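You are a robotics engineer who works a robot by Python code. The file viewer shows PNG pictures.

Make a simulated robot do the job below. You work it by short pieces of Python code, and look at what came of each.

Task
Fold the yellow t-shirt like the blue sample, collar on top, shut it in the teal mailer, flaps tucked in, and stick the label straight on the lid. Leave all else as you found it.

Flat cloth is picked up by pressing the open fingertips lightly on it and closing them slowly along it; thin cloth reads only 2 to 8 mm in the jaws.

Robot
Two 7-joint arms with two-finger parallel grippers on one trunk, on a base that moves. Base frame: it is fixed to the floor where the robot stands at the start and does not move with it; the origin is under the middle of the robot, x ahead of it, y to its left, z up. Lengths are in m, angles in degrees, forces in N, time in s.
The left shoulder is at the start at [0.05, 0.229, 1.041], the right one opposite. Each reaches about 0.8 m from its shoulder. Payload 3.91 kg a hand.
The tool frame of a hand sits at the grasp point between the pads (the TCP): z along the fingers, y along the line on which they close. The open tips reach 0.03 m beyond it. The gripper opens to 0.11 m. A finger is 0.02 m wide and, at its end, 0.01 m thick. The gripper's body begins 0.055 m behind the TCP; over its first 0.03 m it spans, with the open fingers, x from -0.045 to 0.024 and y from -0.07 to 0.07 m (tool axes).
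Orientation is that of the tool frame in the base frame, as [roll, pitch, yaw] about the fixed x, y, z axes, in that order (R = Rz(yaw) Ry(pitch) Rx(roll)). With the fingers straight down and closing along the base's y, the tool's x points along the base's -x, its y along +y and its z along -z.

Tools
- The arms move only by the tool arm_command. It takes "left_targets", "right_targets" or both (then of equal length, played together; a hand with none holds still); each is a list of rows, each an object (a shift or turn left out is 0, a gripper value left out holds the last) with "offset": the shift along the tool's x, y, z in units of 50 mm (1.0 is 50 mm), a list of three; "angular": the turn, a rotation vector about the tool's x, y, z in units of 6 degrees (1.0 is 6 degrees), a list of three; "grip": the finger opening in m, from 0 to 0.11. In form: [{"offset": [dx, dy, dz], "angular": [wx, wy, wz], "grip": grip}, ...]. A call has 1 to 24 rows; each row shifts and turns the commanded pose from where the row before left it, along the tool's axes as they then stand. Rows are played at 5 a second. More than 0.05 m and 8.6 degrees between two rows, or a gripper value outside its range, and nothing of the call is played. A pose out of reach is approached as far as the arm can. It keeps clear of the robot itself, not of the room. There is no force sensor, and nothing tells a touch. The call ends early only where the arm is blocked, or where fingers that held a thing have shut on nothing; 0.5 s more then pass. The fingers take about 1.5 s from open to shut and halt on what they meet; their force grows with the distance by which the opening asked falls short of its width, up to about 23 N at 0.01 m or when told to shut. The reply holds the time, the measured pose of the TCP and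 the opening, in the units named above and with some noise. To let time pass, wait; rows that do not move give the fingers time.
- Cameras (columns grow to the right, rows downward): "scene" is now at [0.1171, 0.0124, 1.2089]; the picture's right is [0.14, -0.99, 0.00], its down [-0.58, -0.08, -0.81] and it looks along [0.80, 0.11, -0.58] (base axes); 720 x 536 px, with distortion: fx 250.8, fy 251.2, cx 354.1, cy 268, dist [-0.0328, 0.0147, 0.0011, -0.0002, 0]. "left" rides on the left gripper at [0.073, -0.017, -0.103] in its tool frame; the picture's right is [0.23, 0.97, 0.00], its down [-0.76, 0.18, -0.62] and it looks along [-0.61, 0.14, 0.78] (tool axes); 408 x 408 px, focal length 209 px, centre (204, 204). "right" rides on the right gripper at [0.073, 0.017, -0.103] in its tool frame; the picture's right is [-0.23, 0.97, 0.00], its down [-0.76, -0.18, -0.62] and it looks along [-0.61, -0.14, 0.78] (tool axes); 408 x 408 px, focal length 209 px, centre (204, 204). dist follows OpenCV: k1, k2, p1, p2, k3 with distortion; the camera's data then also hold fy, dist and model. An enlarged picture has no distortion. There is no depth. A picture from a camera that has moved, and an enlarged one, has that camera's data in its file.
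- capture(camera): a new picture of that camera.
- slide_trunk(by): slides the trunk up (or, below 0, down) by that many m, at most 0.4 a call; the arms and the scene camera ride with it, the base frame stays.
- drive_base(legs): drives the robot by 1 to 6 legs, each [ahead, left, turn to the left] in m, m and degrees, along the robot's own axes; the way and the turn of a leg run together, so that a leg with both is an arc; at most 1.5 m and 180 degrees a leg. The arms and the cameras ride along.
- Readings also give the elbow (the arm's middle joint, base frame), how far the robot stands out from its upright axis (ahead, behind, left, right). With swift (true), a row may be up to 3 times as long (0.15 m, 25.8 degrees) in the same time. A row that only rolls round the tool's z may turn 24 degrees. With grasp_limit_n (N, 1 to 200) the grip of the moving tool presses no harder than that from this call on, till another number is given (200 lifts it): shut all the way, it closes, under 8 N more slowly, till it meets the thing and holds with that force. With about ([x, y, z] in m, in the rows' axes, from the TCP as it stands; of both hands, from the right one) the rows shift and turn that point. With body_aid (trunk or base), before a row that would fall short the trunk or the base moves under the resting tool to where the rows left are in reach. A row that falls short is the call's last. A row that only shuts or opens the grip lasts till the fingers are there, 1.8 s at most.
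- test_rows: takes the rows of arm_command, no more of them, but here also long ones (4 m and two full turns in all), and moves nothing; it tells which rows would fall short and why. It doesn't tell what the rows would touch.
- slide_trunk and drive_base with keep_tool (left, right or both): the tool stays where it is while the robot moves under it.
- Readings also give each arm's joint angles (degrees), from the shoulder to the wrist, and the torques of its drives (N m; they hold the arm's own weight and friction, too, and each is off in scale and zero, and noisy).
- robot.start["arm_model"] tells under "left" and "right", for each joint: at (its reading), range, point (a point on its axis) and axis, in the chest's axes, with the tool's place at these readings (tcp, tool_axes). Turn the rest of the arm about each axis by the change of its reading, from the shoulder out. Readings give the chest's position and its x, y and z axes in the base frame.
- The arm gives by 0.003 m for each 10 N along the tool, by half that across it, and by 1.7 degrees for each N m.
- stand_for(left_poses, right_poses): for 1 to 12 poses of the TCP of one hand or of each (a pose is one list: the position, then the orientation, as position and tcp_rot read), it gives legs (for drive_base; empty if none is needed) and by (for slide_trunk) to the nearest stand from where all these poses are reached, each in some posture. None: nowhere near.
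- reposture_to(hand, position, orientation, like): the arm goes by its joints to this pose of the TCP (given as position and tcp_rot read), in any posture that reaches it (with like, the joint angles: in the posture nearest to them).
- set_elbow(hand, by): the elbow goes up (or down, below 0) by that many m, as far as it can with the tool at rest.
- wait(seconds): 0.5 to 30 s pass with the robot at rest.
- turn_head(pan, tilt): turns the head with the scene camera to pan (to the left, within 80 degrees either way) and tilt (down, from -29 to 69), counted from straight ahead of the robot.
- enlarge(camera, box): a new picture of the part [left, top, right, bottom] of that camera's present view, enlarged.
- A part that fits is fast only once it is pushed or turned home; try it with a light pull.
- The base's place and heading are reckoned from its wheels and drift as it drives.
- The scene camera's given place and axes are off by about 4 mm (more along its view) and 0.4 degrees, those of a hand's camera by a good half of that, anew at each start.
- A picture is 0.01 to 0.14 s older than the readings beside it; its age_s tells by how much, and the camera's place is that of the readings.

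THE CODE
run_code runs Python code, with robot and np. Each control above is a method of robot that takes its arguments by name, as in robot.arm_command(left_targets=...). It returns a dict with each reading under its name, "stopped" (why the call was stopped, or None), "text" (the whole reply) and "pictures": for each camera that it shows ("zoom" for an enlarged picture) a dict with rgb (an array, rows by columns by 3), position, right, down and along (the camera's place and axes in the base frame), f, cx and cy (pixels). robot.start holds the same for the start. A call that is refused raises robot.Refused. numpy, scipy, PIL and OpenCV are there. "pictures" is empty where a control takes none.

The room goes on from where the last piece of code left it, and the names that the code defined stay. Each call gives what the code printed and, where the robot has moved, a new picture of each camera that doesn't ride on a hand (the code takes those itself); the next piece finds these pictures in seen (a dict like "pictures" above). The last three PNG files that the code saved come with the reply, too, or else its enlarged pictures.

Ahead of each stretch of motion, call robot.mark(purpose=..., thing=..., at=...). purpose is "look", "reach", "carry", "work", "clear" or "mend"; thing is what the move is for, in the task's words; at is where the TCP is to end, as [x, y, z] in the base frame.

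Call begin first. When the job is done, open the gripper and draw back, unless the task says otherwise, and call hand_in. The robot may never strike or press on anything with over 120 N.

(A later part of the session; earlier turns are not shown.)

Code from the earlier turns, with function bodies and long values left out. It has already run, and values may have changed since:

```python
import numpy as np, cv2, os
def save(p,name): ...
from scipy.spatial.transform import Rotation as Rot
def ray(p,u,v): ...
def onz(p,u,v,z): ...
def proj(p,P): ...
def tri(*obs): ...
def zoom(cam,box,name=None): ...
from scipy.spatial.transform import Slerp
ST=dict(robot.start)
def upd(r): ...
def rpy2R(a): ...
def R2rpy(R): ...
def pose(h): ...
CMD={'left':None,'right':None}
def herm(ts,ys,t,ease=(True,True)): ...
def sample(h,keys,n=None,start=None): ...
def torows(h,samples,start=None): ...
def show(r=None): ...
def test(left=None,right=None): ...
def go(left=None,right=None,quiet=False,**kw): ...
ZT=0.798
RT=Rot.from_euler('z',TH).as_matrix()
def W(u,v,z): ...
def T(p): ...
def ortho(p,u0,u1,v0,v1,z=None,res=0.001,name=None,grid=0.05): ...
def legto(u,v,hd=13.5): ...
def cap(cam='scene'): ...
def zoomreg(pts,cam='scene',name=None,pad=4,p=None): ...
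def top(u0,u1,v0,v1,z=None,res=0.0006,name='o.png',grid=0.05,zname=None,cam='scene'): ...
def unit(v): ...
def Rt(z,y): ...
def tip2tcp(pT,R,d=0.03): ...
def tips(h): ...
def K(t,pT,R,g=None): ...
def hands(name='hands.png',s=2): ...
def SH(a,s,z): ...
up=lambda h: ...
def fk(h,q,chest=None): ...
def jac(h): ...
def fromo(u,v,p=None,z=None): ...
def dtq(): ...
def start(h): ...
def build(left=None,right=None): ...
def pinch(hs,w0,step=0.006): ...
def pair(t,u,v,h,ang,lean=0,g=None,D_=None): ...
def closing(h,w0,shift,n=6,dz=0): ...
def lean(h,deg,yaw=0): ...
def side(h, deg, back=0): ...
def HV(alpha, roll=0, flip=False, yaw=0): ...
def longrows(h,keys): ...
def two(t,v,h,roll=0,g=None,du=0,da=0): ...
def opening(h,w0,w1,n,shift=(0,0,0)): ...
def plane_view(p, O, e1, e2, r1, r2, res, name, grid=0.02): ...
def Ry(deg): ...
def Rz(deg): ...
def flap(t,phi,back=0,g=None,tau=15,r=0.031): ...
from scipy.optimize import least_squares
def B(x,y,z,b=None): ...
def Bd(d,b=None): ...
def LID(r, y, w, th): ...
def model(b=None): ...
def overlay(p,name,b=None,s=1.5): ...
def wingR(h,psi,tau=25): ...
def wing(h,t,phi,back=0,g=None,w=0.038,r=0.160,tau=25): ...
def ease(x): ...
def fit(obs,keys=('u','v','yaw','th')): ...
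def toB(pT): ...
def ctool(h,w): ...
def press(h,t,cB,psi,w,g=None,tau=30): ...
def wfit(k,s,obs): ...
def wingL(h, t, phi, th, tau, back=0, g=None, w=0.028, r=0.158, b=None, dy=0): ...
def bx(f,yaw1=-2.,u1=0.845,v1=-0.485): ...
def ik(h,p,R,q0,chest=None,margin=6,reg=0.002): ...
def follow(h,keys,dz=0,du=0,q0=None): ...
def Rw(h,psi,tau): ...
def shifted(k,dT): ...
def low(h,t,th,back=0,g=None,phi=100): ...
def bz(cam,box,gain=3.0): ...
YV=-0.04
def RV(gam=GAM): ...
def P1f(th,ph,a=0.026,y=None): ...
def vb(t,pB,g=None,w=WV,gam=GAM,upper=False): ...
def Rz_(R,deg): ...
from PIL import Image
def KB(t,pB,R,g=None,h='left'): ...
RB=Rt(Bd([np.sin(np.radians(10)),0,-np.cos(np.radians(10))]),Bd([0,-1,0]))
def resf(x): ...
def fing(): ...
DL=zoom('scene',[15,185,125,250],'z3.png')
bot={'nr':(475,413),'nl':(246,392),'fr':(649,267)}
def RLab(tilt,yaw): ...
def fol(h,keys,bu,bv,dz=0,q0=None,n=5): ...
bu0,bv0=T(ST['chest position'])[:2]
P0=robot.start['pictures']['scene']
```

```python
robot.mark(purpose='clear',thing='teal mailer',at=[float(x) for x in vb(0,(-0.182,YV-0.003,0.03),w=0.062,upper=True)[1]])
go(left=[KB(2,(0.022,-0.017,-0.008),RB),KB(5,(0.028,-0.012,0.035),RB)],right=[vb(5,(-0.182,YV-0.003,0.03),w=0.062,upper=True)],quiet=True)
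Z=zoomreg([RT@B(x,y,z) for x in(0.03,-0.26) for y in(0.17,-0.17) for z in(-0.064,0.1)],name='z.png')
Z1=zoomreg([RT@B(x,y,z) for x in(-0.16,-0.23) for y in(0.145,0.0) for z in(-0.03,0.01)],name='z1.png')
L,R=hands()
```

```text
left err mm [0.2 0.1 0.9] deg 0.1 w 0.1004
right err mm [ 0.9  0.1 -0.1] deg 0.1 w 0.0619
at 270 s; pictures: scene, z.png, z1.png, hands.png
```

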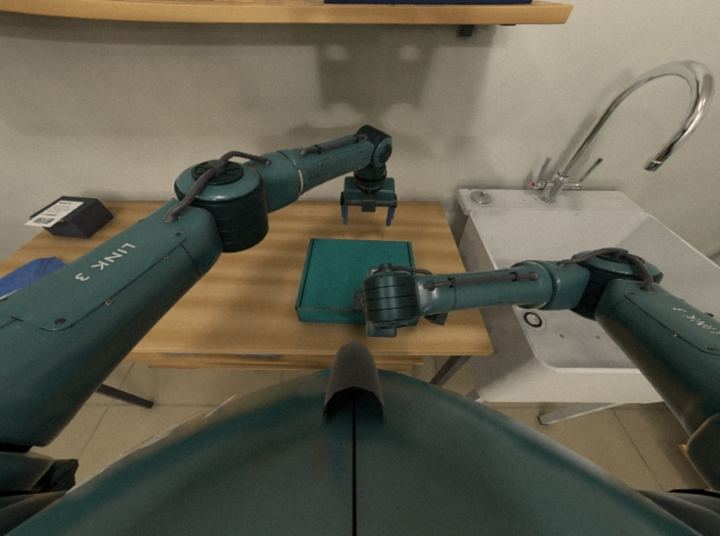

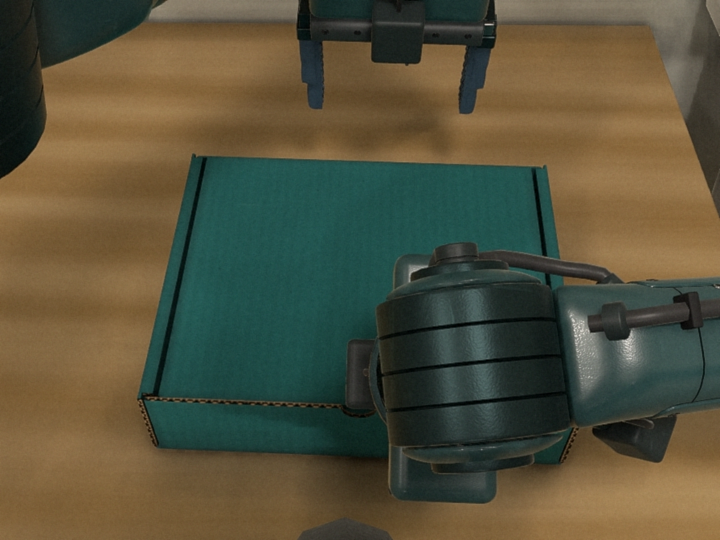

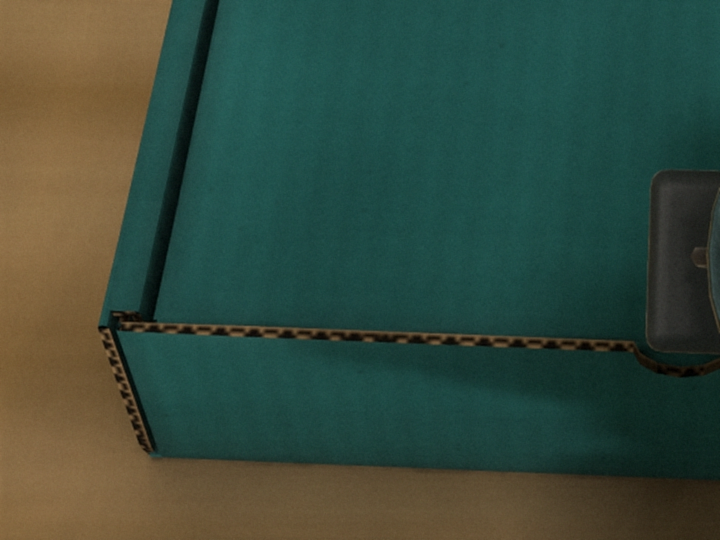

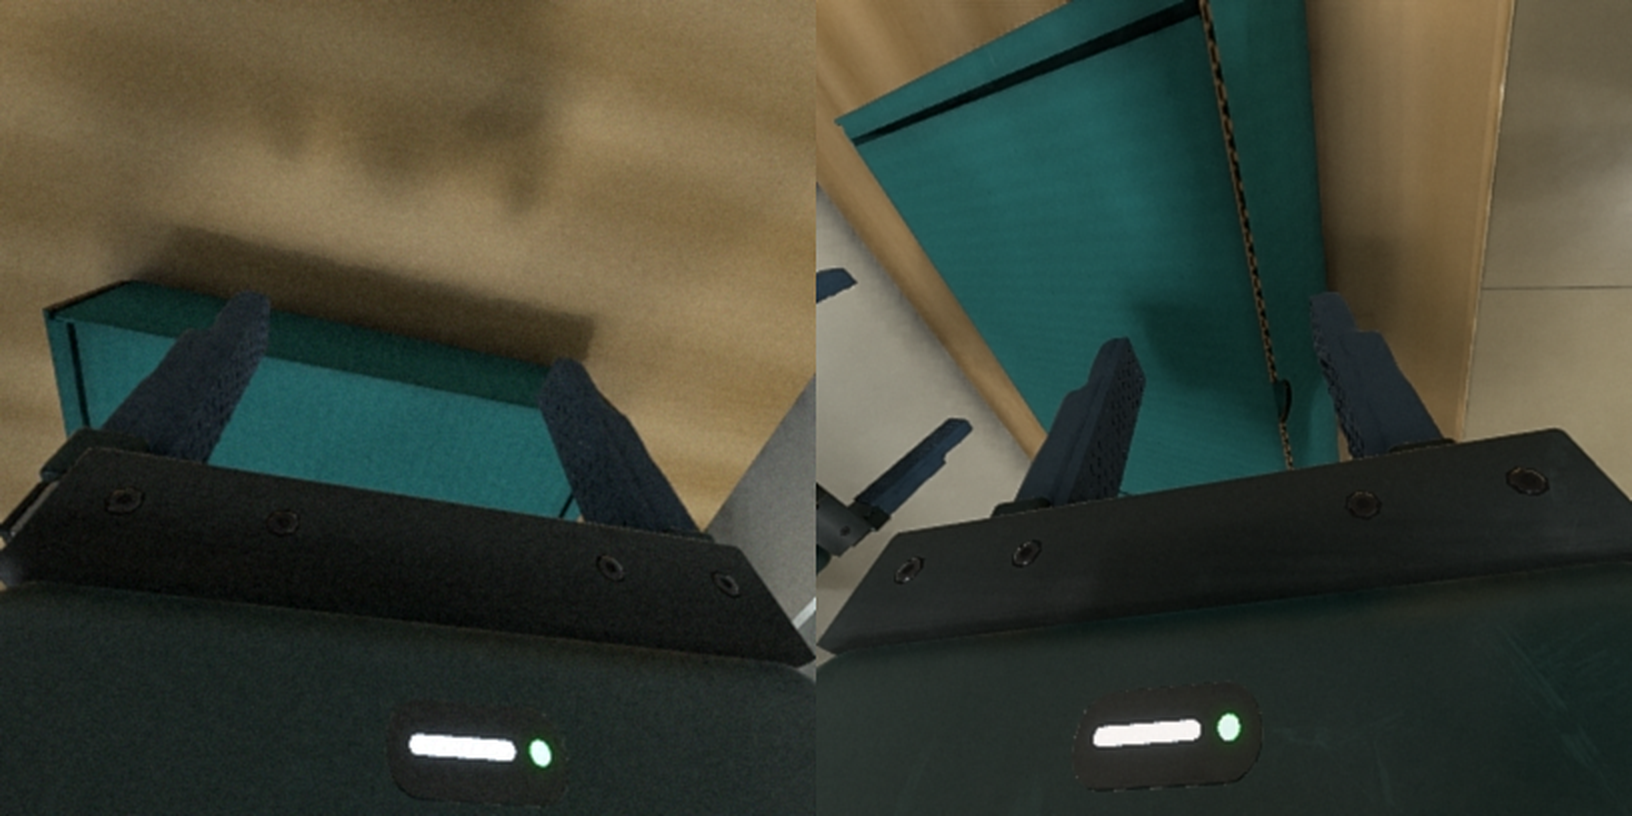

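```python
bu,bv=0.19,0.17
bu0,bv0=T([*ST['robot x, y, heading'][:2],0])[:2]; d=np.array([bu0-bu,bv0-bv,0])
pre=np.array([0.835,0.427,0.925]); RP=RLab(25,-7)
def RPr(lean=15,gam=90):
    l=np.radians(lean); g=np.radians(gam)
    z=np.array([np.cos(g),np.sin(l)*np.sin(g),-np.cos(l)*np.sin(g)]); return Rt(Bd(z),Bd([-1,0,0]))
Rm=Slerp([0,1],Rot.from_matrix([RB,RP]))(0.45).as_matrix()
kl=[K(7,B(0.02,0.10,0.085),Rm,0.03),K(17,pre+d,RP)]
kr=[K(4,B(-0.205,-0.055,0.06),RV(64),0.035),K(14,B(-0.15,-0.17,0.11),RPr(20,85))]
r=test(kl,kr)
robot.mark(purpose='reach',thing='label on the dispenser',at=[float(x) for x in K(0,pre,RP)[1]])
if 'short' not in r['text'].lower() or 'no row' in r['text'].lower() or 'all' in r['text'].lower(): print('ok')
```

```text
every row is in reach
ok
at 270 s; pictures: scene
```

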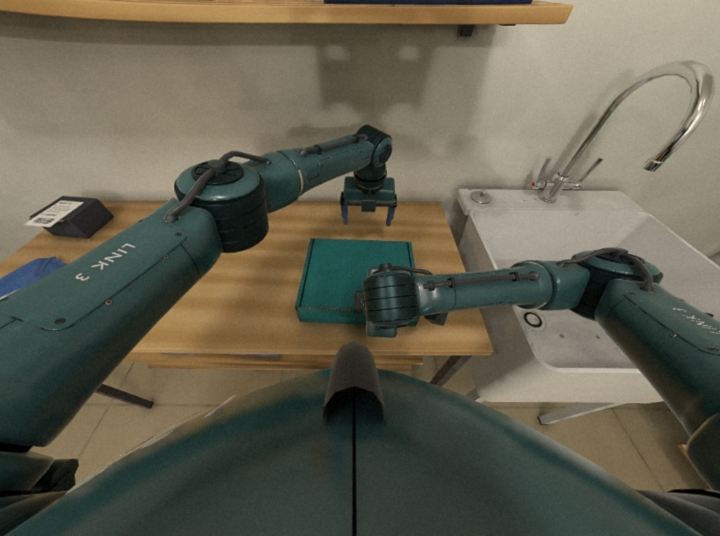

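```python
r=go(kl,kr)
Zb=zoomreg([RT@B(x,y,z) for x in(0.03,-0.26) for y in(0.17,-0.17) for z in(-0.064,0.05)],name='z.png')
if not r['stopped']:
    dd,dh=legto(bu,bv); print(dd,dh)
    r=upd(robot.drive_base(legs=[[float(dd[0]),float(dd[1]),float(dh)]])); print(r['stopped']); CMD['left']=CMD['right']=None; show()
    print(T([*ST['robot x, y, heading'][:2],0]),tips('left'))
    D2=zoomreg([W(u,v,z) for u in(0.86,1.05) for v in(0.32,0.51) for z in(0.8,0.9)],name='d2.png')
    L,R=hands()
```

```text
left err mm [-0.1  0.3 -0.2] deg 0.2 w 0.0302
right err mm [1.  0.1 0. ] deg 0.3 w 0.0349
t 273.6 stopped None
  left [ 0.8852 -0.0021  0.9375] [114.9, 0.2, 96.6] w 0.0302 q [58.2, 54.3, -77.5, 97.1, 7.1, -36.3, -15.4] el [0.4482, 0.1039, 1.083]
  right [ 0.8205 -0.4844  1.0001] [-174.7, 19.9, -78.6] w 0.0349 q [66.4, 55.7, -61.7, 112.5, 87.9, -83.2, -33.9] el [0.6799, -0.8121, 1.1149]
  base [0.3451, -0.3998, 13.7] chest [0.3464, -0.4038, 1.1825] out [0.66, 0.3, 0.54, 0.54]
[-0.05    0.6395] -0.1999999999999993
None
t 279.7 stopped None
  left [0.6761 0.6172 0.9378] [114.9, 0.1, 96.5] w 0.0302 q [58.3, 54.3, -77.6, 97.1, 7.3, -36.2, -15.6] el [0.2401, 0.7231, 1.0829]
  right [0.6109 0.1349 1.0001] [-174.6, 19.9, -78.5] w 0.0349 q [66.4, 55.7, -61.7, 112.7, 87.8, -83.2, -33.7] el [0.4709, -0.193, 1.1149]
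  base [0.1395, 0.2148, 13.6] chest [0.1374, 0.2148, 1.1822] out [0.66, 0.3, 0.54, 0.54]
[0.1858 0.1763 0.    ] [0.8285 0.439  0.9252]
at 280 s; pictures: scene, z.png, d2.png, hands.png
```

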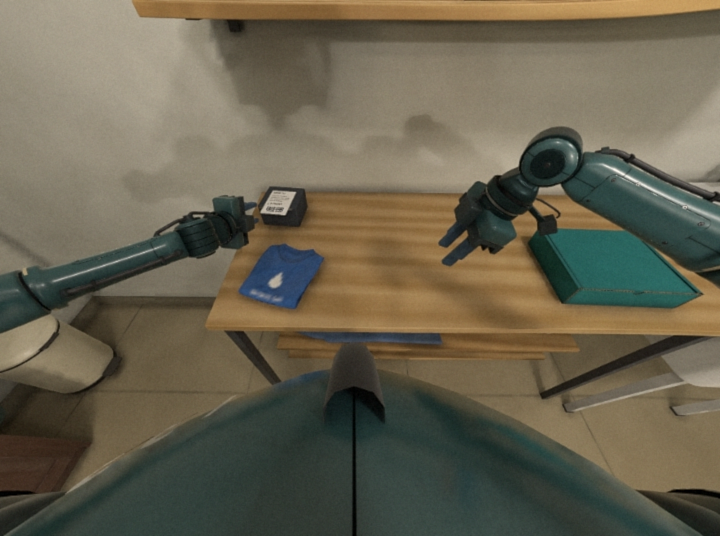

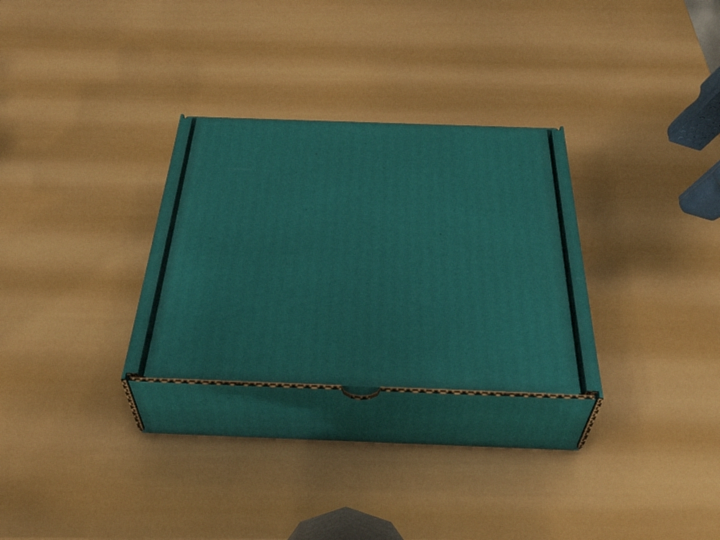

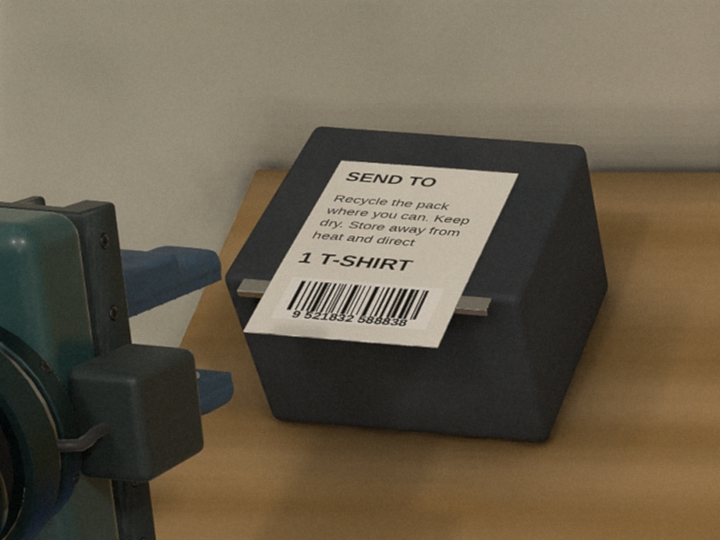

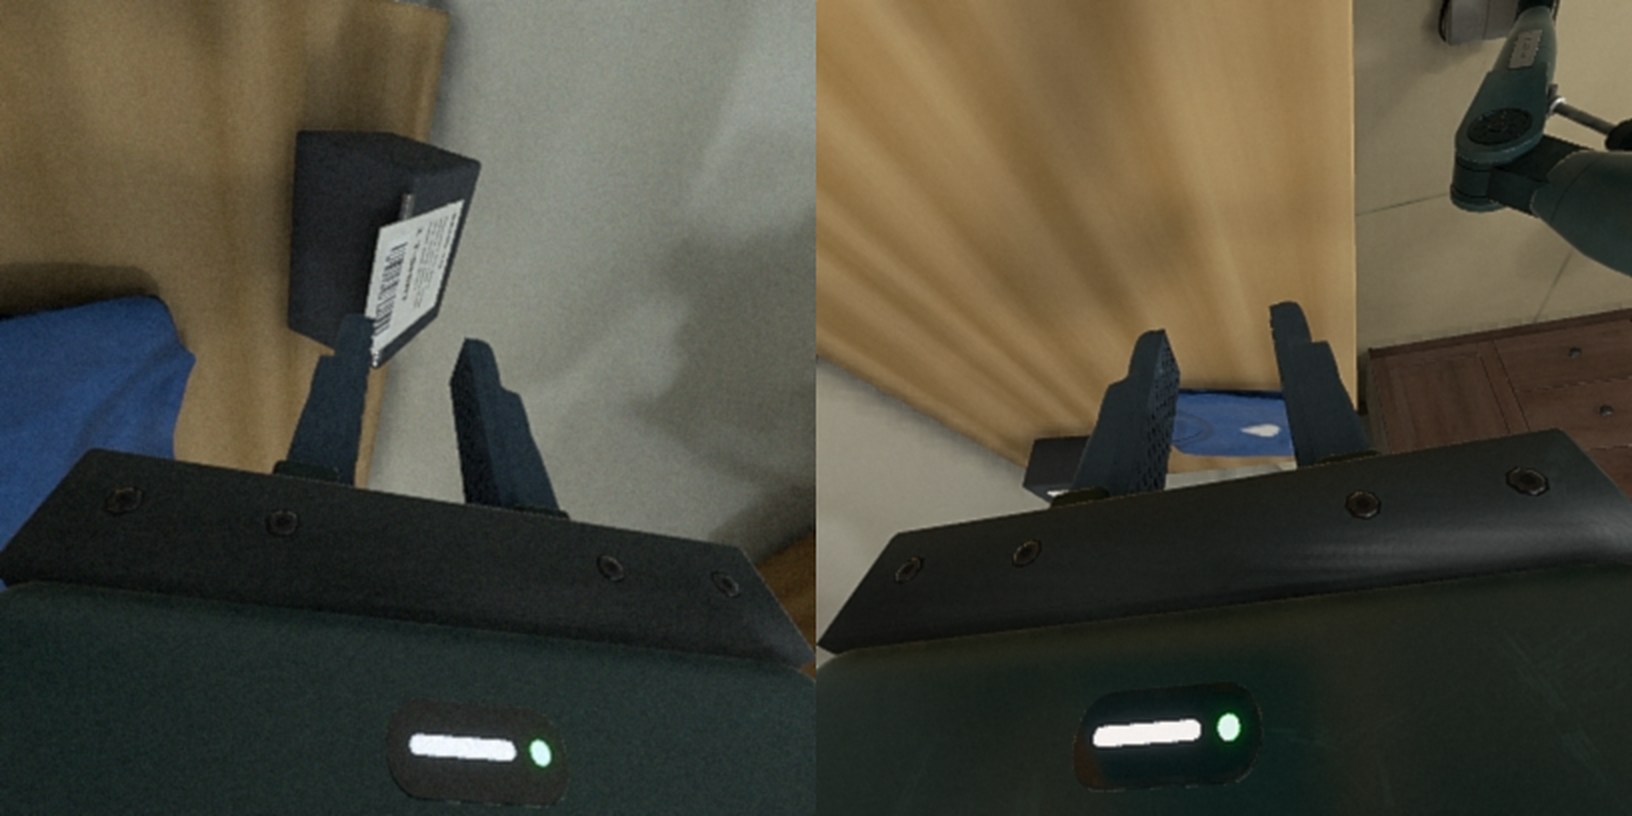

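```python
ZL=zoom('left',[135,60,265,190]); Image.fromarray(np.clip(ZL['rgb']*1.3,0,255).astype(np.uint8)).resize((1224,1224),Image.LANCZOS).save('zl.png')
Image.fromarray(D2['rgb']).resize((1440,1080),Image.LANCZOS).save('d2.png')
```

```text
at 280 s; pictures: zl.png, d2.png
```

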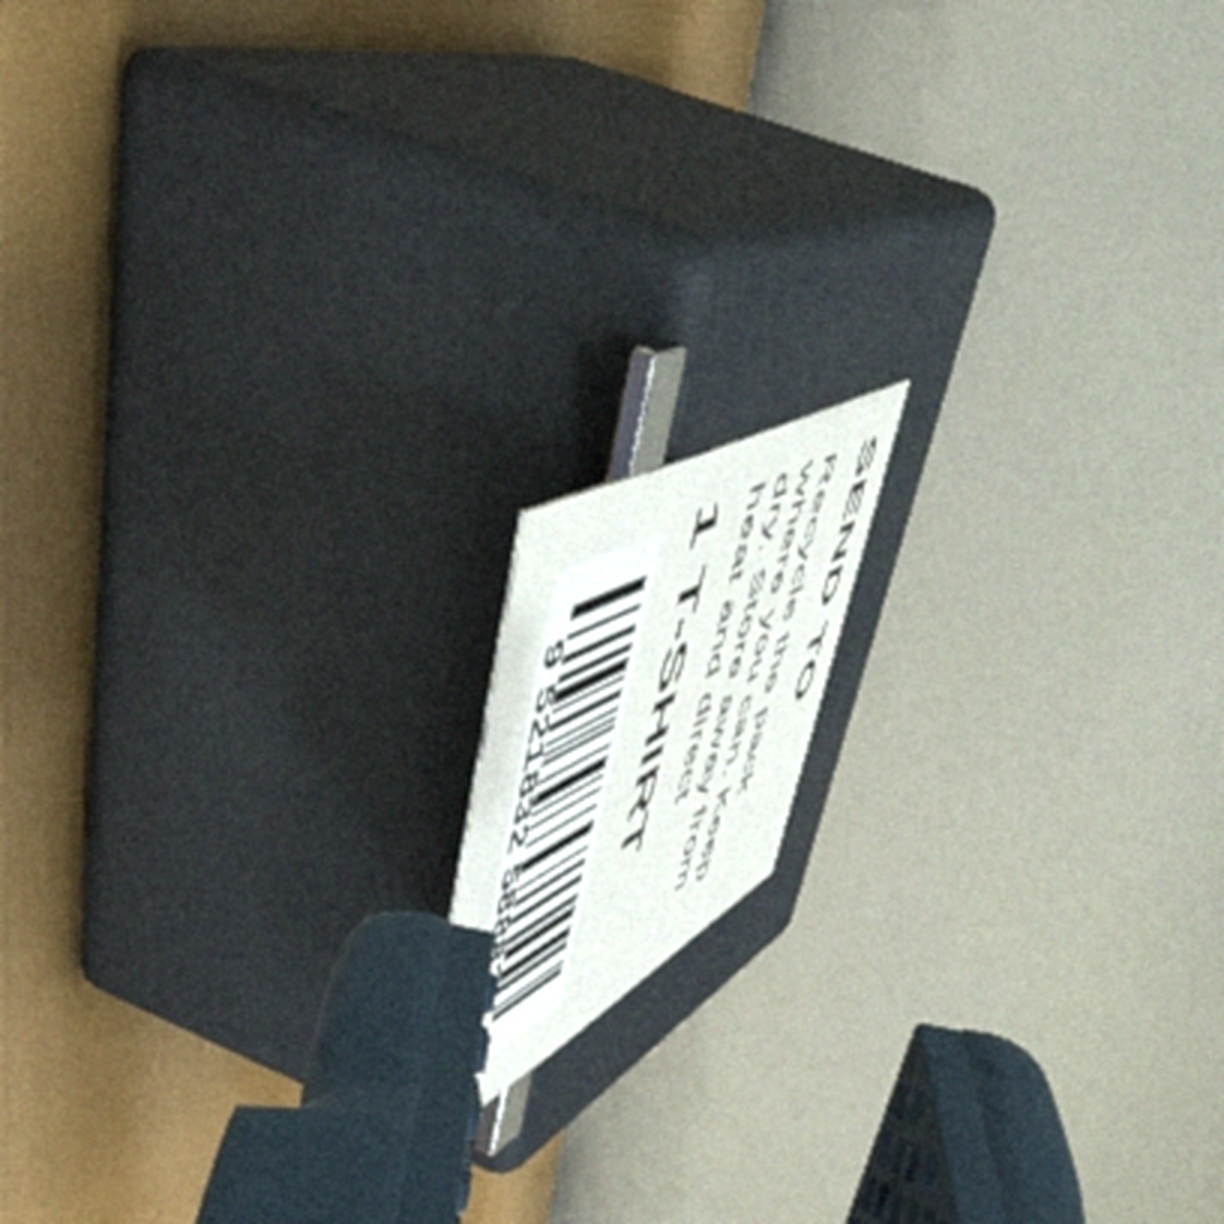

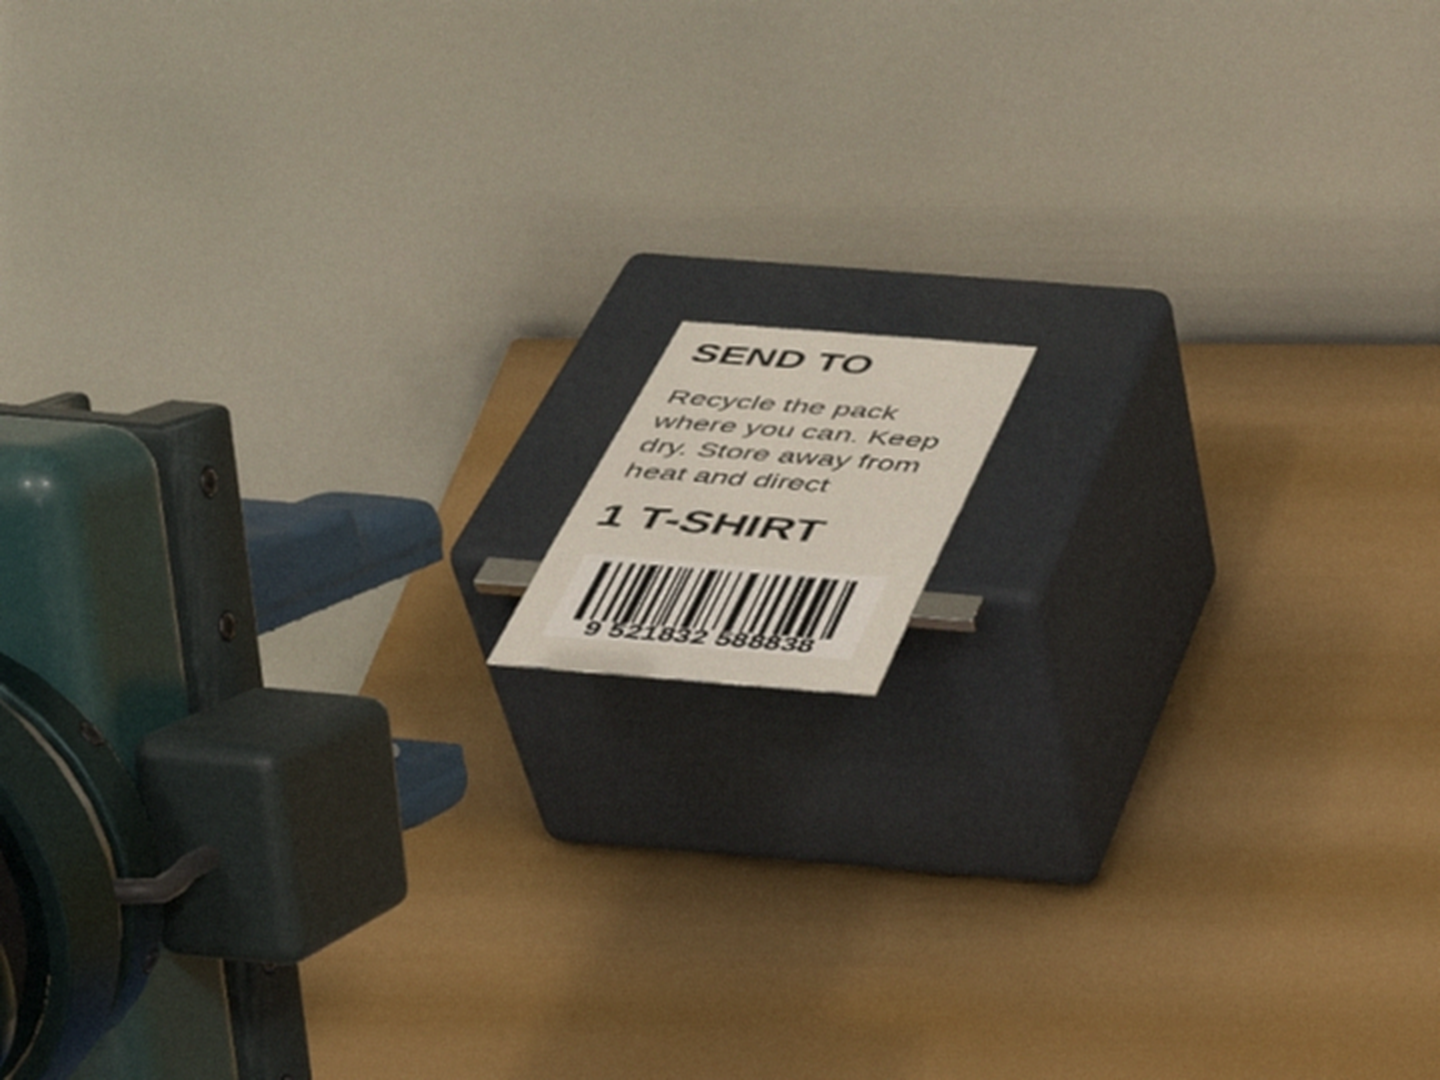

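```python
obs={'NL':((520,510),(487,663)),'FL':((911,379),(683,321)),'FR':((772,876),(1038,347)),'barL':((654,349),(474,583)),'barR':((492,1152),(976,619))}
for k,(a,b) in obs.items():
    X,e=tri((ZL,a[0]/3,a[1]/3),(D2,b[0]/2,b[1]/2)); print(k,np.round(T(X),4),np.round(e,4))
for z in (0.873,0.877):
    print(z,[np.round(T(onz(D2,b[0]/2,b[1]/2,z)),4) for b in[(487,663),(877,696),(1038,347),(683,321),(474,583),(976,619)]])
p,Rl=pose('left')
for s in(1,-1):
    for x in(-0.007,0.007):
        P=p+Rl@np.array([x,s*0.0151,0.03]); print(s,x,proj(D2,P)*2,proj(ZL,P)*3)
```

```text
NL [0.8747 0.452  0.8823] [0.0022 0.0022]
FL [0.9855 0.4386 0.8841] [0.0022 0.0022]
FR [0.9784 0.3641 0.8837] [0.0029 0.0029]
barL [0.8992 0.4607 0.8824] [0.0022 0.0022]
barR [0.8919 0.3628 0.8809] [0.0031 0.0031]
0.873 [array([0.8833, 0.456 , 0.873 ]), array([0.8736, 0.3793, 0.873 ]), array([0.9898, 0.3666, 0.873 ]), array([0.9991, 0.4431, 0.873 ]), array([0.9084, 0.4648, 0.873 ]), array([0.8974, 0.3644, 0.873 ])]
0.877 [array([0.8781, 0.4536, 0.877 ]), array([0.8685, 0.3776, 0.877 ]), array([0.9837, 0.3649, 0.877 ]), array([0.9929, 0.4408, 0.877 ]), array([0.903 , 0.4623, 0.877 ]), array([0.8921, 0.3627, 0.877 ])]
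1 -0.007 [[448.8232 530.8647]] [[ 832.7703 1159.9189]]
1 0.007 [[370.0898 524.7649]] [[ 885.6088 1006.5853]]
-1 -0.007 [[468.6538 706.7337]] [[ 456.988  1085.1696]]
-1 0.007 [[391.4171 700.4457]] [[489.1277 922.8227]]
at 280 s; pictures: none, as the robot has not moved
```

```python
for k,(a,b) in obs.items():
    X,e=tri((ZL,a[0]/3,a[1]/3),(D2,(b[0]+7.5)/2,(b[1]-33)/2)); print(k,np.round(T(X),4),np.round(e,4))
LW,LLn=0.0765,0.1155
def labpt(x,a,b): return RT@(np.array(x[:3])+Rz(x[3])@np.array([a,b,0]))
def resl(x):
    return np.concatenate([proj(ZL,labpt(x,a,b))[0]-np.array(uv)/3 for (a,b),uv in[((0,LW/2),(520,510)),((LLn,LW/2),(911,379)),((LLn,-LW/2),(772,876))]])
r=least_squares(resl,[0.875,0.415,0.88,-7],x_scale=[.001,.001,.001,1]); print(r.x,r.fun); LAB=r.x
print(T(ZL['position']), [proj(ZL,labpt(LAB,0,b))*3 for b in(0,-LW/2)])
```

```text
NL [0.8802 0.4509 0.8825] [0.0005 0.0005]
FL [0.9936 0.4374 0.8841] [0.0003 0.0003]
FR [0.9844 0.3622 0.8845] [0.0002 0.0002]
barL [0.9057 0.4598 0.8823] [0.0003 0.0003]
barR [0.8961 0.3611 0.8821] [0.0003 0.0003]
[ 0.8718  0.4144  0.8843 -6.7569] [ 1.4629  0.706  -0.0863 -1.8226 -2.452   0.9056]
[0.7111 0.5266 0.9638] [array([[455.4714, 886.9221]]), array([[ 400.659 , 1185.0174]])]
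at 280 s; pictures: none, as the robot has not moved
```

```python
LAB=np.array([0.8745,0.4135,0.883,-7.0])
def LB(a,b,z): return LAB[:3]+Rz(LAB[3])@np.array([a,b,z])
RP=RLab(20,LAB[3])
robot.mark(purpose='reach',thing='label on the dispenser',at=[float(x) for x in K(0,LB(0.019,0,0.002),RP)[1]])
go(left=[K(6,LB(-0.008,0,0.005),RP)],quiet=True)
print(tips('left'))
ZL2=zoom('left',[125,70,285,230]); Image.fromarray(np.clip(ZL2['rgb']*1.3,0,255).astype(np.uint8)).resize((1224,1224),Image.LANCZOS).save('zl.png')
D3=zoomreg([W(u,v,z) for u in(0.76,1.05) for v in(0.30,0.51) for z in(0.8,0.9)],name='d2.png')
print([proj(ZL2,RT@LB(a,b,0))*3 for a,b in[(0,LW/2),(LLn,LW/2),(LLn,-LW/2),(0,-LW/2)]])
```

```text
left err mm [ 0.2  0.9 -0.8] deg 0.2 w 0.0302
[0.8669 0.4153 0.8871]
[array([[707.2457, 333.5383]]), array([[942.0339, 181.6329]]), array([[781.8466, 670.6811]]), array([[ 527.1055, 1029.1368]])]
at 281 s; pictures: scene, zl.png, d2.png
```

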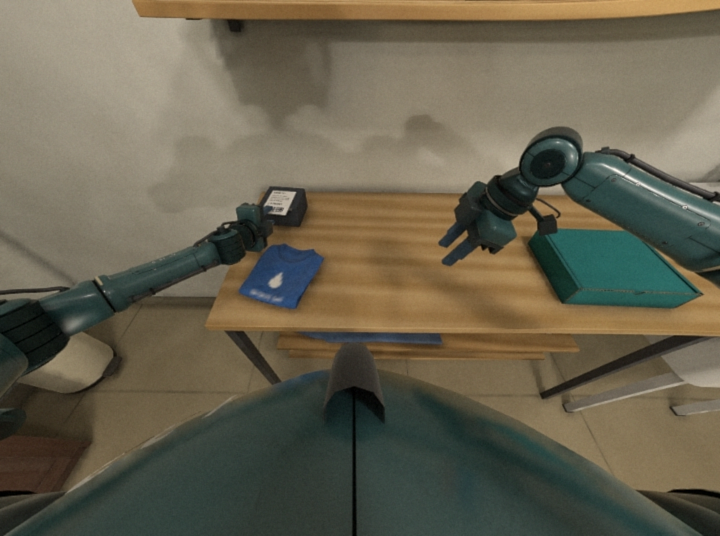

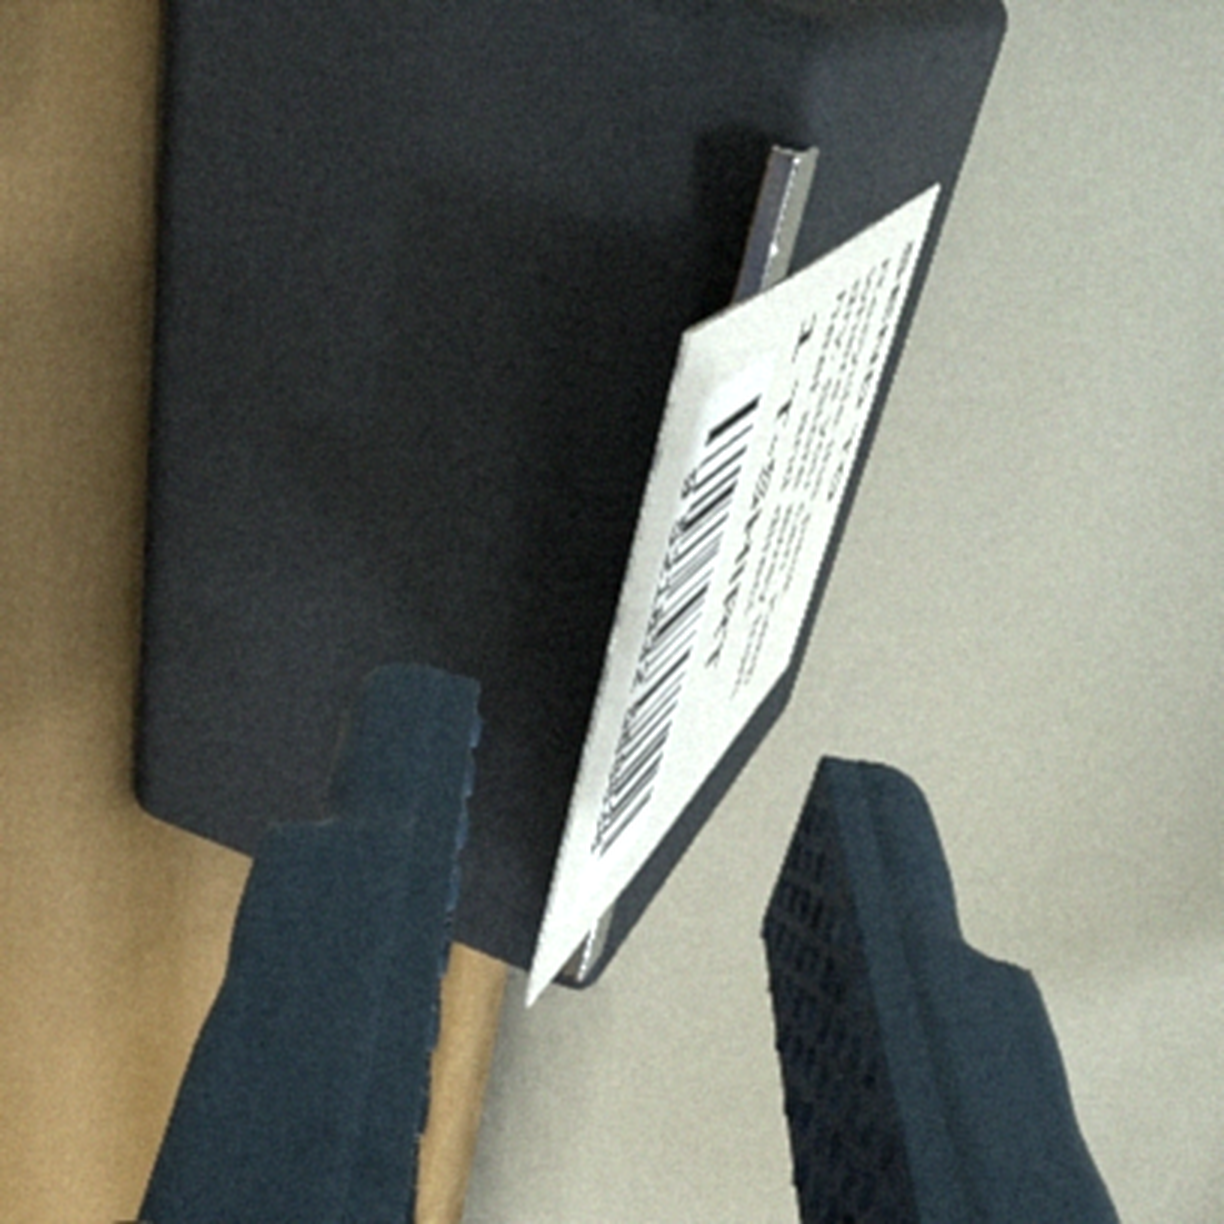

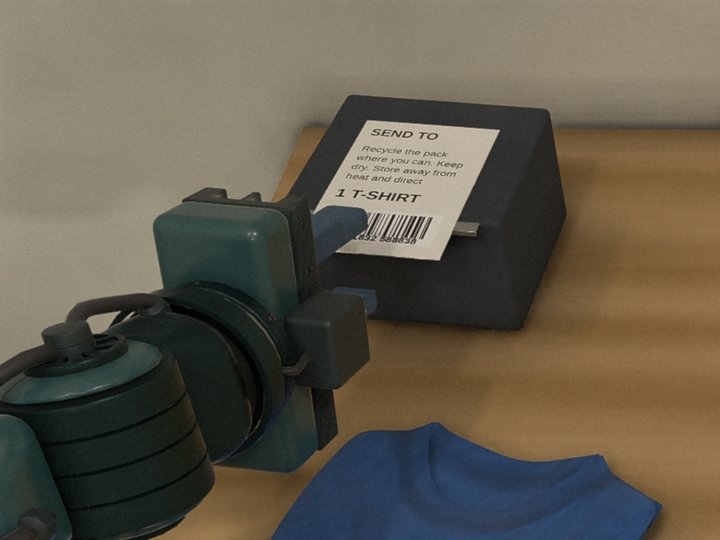

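```python
o2={'NL':(684,333),'FL':(940,183),'FR':(786,672),'barL':(803,151),'barR':(581,979)}
for k in o2:
    a=obs[k][0]; b=o2[k]; X,e=tri((ZL,a[0]/3,a[1]/3),(ZL2,b[0]/3,b[1]/3)); print(k,np.round(T(X),4),np.round(e,4))
def resl(x):
    LWx,LLx,dn=x[4:7]
    P={'NL':(0,LWx/2,dn),'NR':(0,-LWx/2,dn),'FL':(LLx,LWx/2,0),'FR':(LLx,-LWx/2,0)}
    f=lambda k: RT@(x[:3]+Rz(x[3])@np.array(P[k]))
    out=[proj(ZL,f(k))[0]-np.array(obs[k][0])/3 for k in('NL','FL','FR')]
    out+=[proj(ZL2,f(k))[0]-np.array(v)/3 for k,v in[('NL',o2['NL']),('FL',o2['FL']),('FR',o2['FR']),('NR',(527,1008))]]
    out+=[proj(D2,f(k))[0]-(np.array(v)+[7.5,-33]+x[7:9])/2 for k,v in[('NL',(487,663)),('NR',(877,696)),('FL',(683,321)),('FR',(1038,347))]]
    return np.concatenate(out+[x[7:9]/10])
r=least_squares(resl,[*LAB,LW,LLn,0,0,0],x_scale=[.001,.001,.001,1,.001,.001,.001,1,1]); print(r.x,np.round(r.fun,1))
```

```text
NL [0.8854 0.4483 0.8794] [0.0001 0.0001]
FL [0.9999 0.4354 0.882 ] [0.0001 0.0001]
FR [0.9902 0.3585 0.883 ] [0.0003 0.0003]
barL [0.9081 0.4589 0.881 ] [0.0001 0.0001]
barR [0.8983 0.3591 0.8813] [0.0002 0.0002]
[ 0.8785  0.4117  0.8829 -6.7448  0.0763  0.1142 -0.0023 12.6897 -0.3786] [ 0.2 -0.6 -0.3  0.6 -1.7 -0.5  2.3 -0.   0.8  1.1 -0.4 -1.4 -2.1  0.4
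  0.9  1.1  0.5 -0.2 -0.7 -0.3 -0.4 -0.7  1.3 -0. ]
at 281 s; pictures: none, as the robot has not moved
```

```python
LAB=np.array([0.880,0.4108,0.8805,-6.7]); RP=RLab(20,LAB[3])
robot.mark(purpose='reach',thing='label, pinched by its free end',at=[float(x) for x in K(0,LB(0.017,0,0.002),RP)[1]])
go(left=[K(5,LB(0.017,0,0.002),RP)],quiet=True)
ZL3=zoom('left',[140,90,280,230]); Image.fromarray(np.clip(ZL3['rgb']*1.3,0,255).astype(np.uint8)).resize((816,816),Image.LANCZOS).save('zl0.png')
go(left=closing('left',0.03,(0,0,0),n=3),quiet=True)
ZL4=zoom('left',[140,90,280,230]); Image.fromarray(np.clip(ZL4['rgb']*1.3,0,255).astype(np.uint8)).resize((816,816),Image.LANCZOS).save('zl.png')
D3=zoomreg([W(u,v,z) for u in(0.82,1.05) for v in(0.32,0.51) for z in(0.8,0.9)],name='d2.png')
```

```text
left err mm [-0.5  0.6 -0.1] deg 0.4 w 0.0302
left err mm [0.3 0.4 4.1] deg 0.6 w 0.0001
at 284 s; pictures: scene, zl0.png, zl.png, d2.png
```

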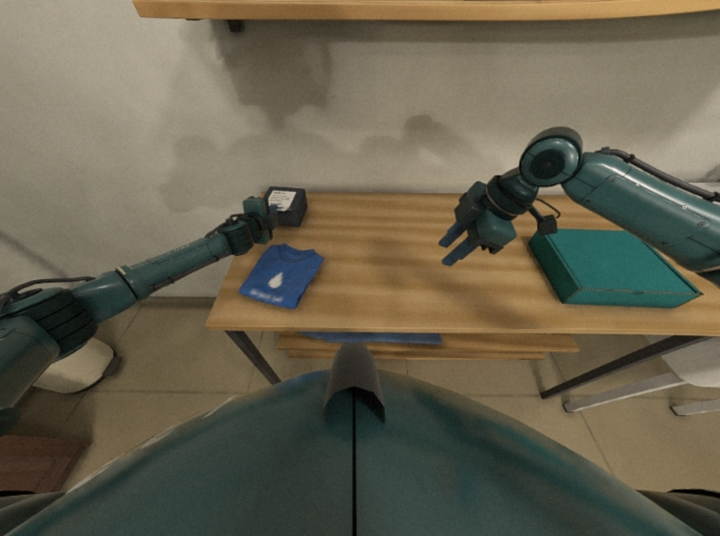

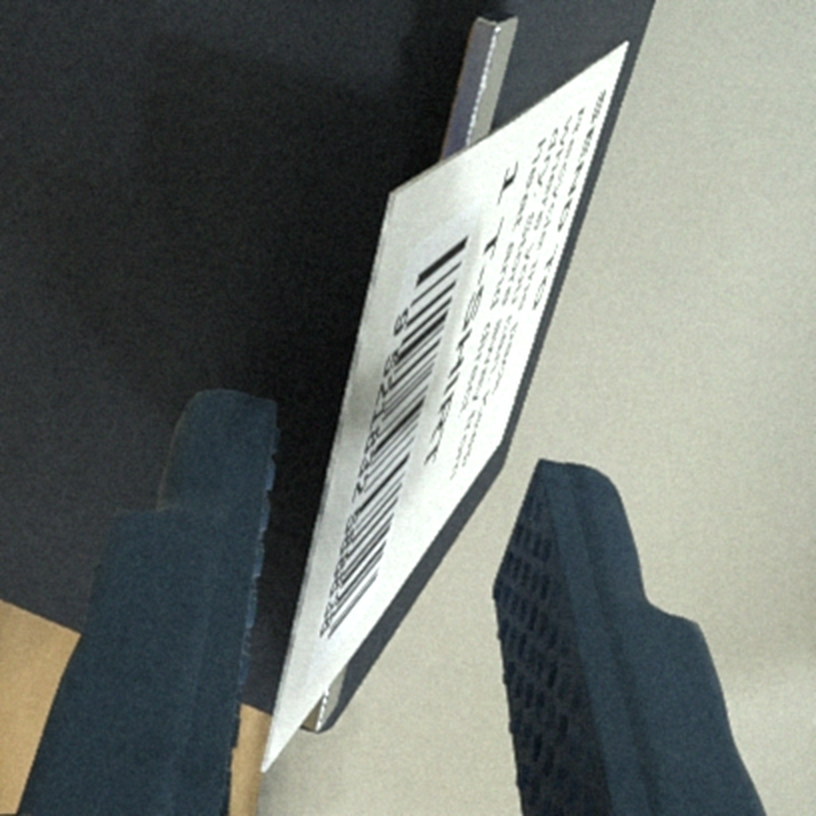

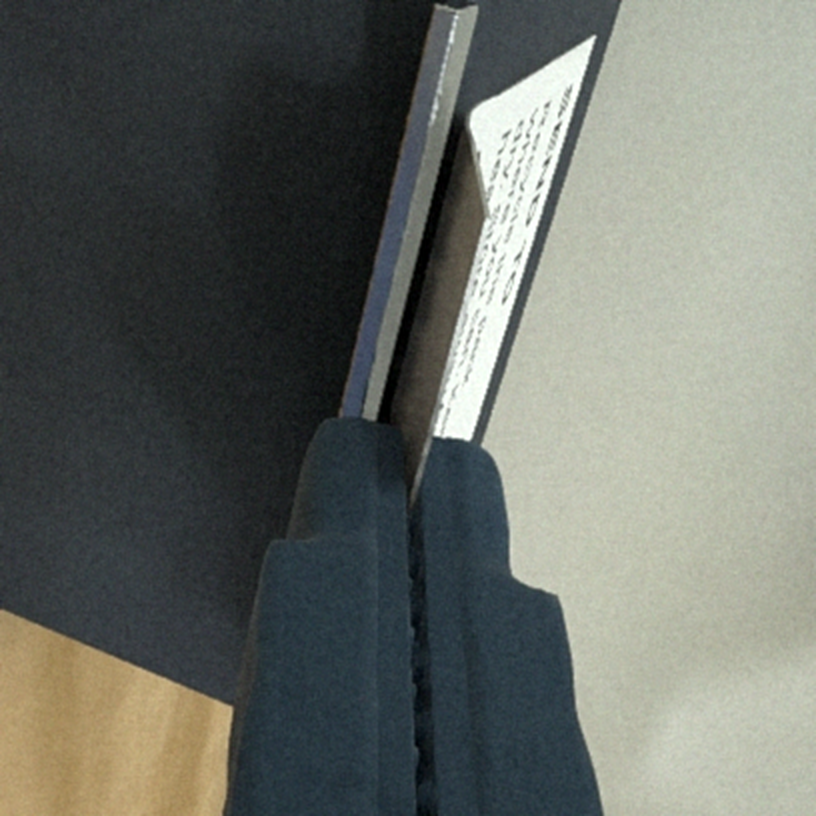

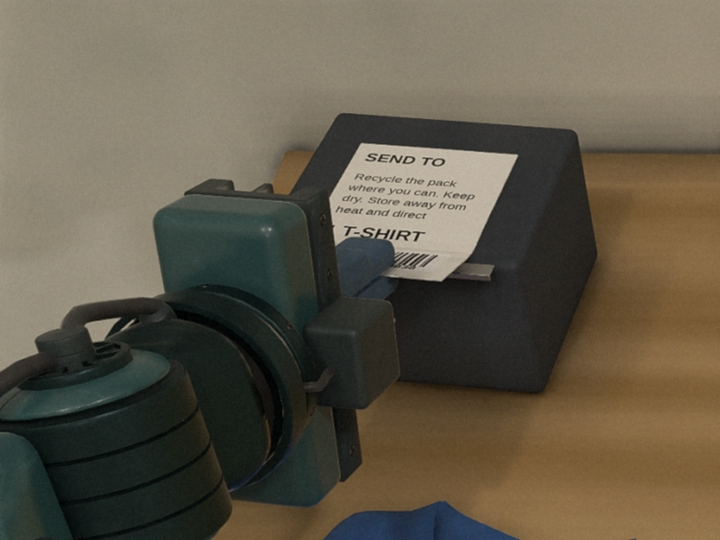

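```python
robot.mark(purpose='work',thing='label, peeled off the dispenser',at=[float(x) for x in K(0,LB(0.036,0,0.07),RLab(28,LAB[3]))[1]])
go(left=[K(3,LB(0.019,0,0.015),RLab(22,LAB[3])),K(7,LB(0.026,0,0.038),RLab(27,LAB[3]))],quiet=True)
ZL4=zoom('left',[110,70,290,250]); Image.fromarray(np.clip(ZL4['rgb']*1.3,0,255).astype(np.uint8)).resize((816,816),Image.LANCZOS).save('zl.png')
D3=zoomreg([W(u,v,z) for u in(0.82,1.05) for v in(0.32,0.51) for z in(0.8,0.94)],name='d2.png')
```

```text
left err mm [-0.4  0.2  0.2] deg 0.3 w 0.0001
at 286 s; pictures: scene, zl.png, d2.png
```

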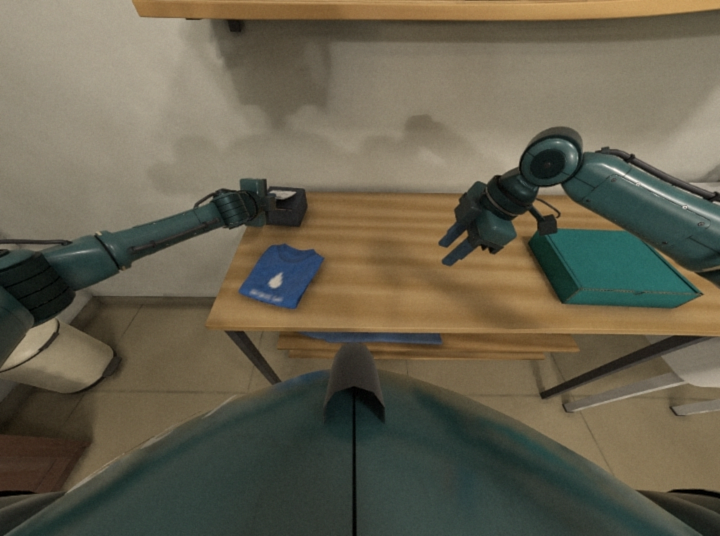

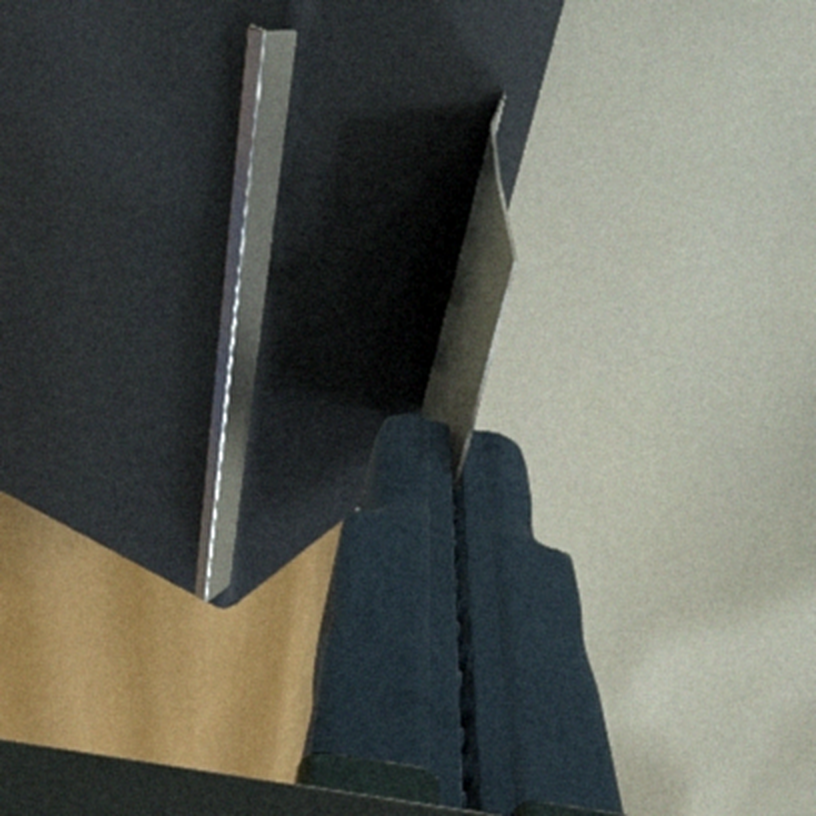

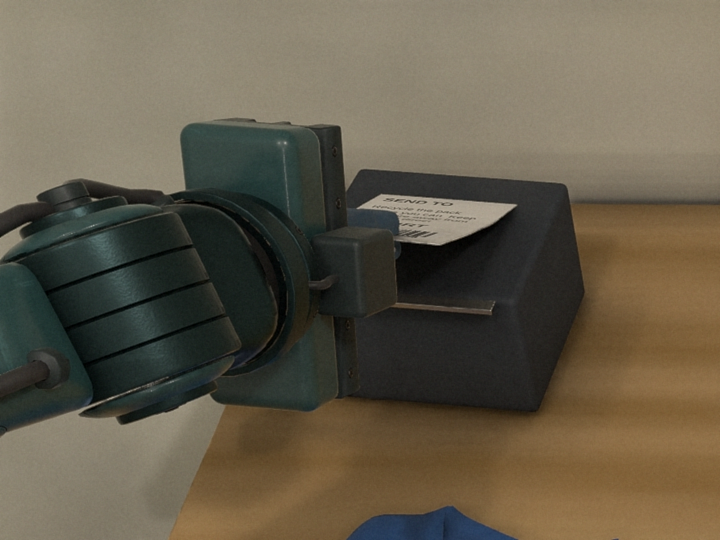

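```python
go(left=[K(4,LB(0.033,0,0.068),RLab(28,LAB[3])),K(9,LB(0.015,-0.005,0.125),RLab(22,LAB[3]+2))],quiet=True)
ZL5=zoom('left',[110,70,290,250]); Image.fromarray(np.clip(ZL5['rgb']*1.3,0,255).astype(np.uint8)).resize((1224,1224),Image.LANCZOS).save('zl.png')
D5=zoomreg([W(u,v,z) for u in(0.82,1.05) for v in(0.32,0.51) for z in(0.84,1.03)],name='d2.png')
print(tips('left'))
```

```text
left err mm [-0.7 -0.  -0.2] deg 0.3 w 0.0001
[0.8936 0.4042 1.0052]
at 288 s; pictures: scene, zl.png, d2.png
```

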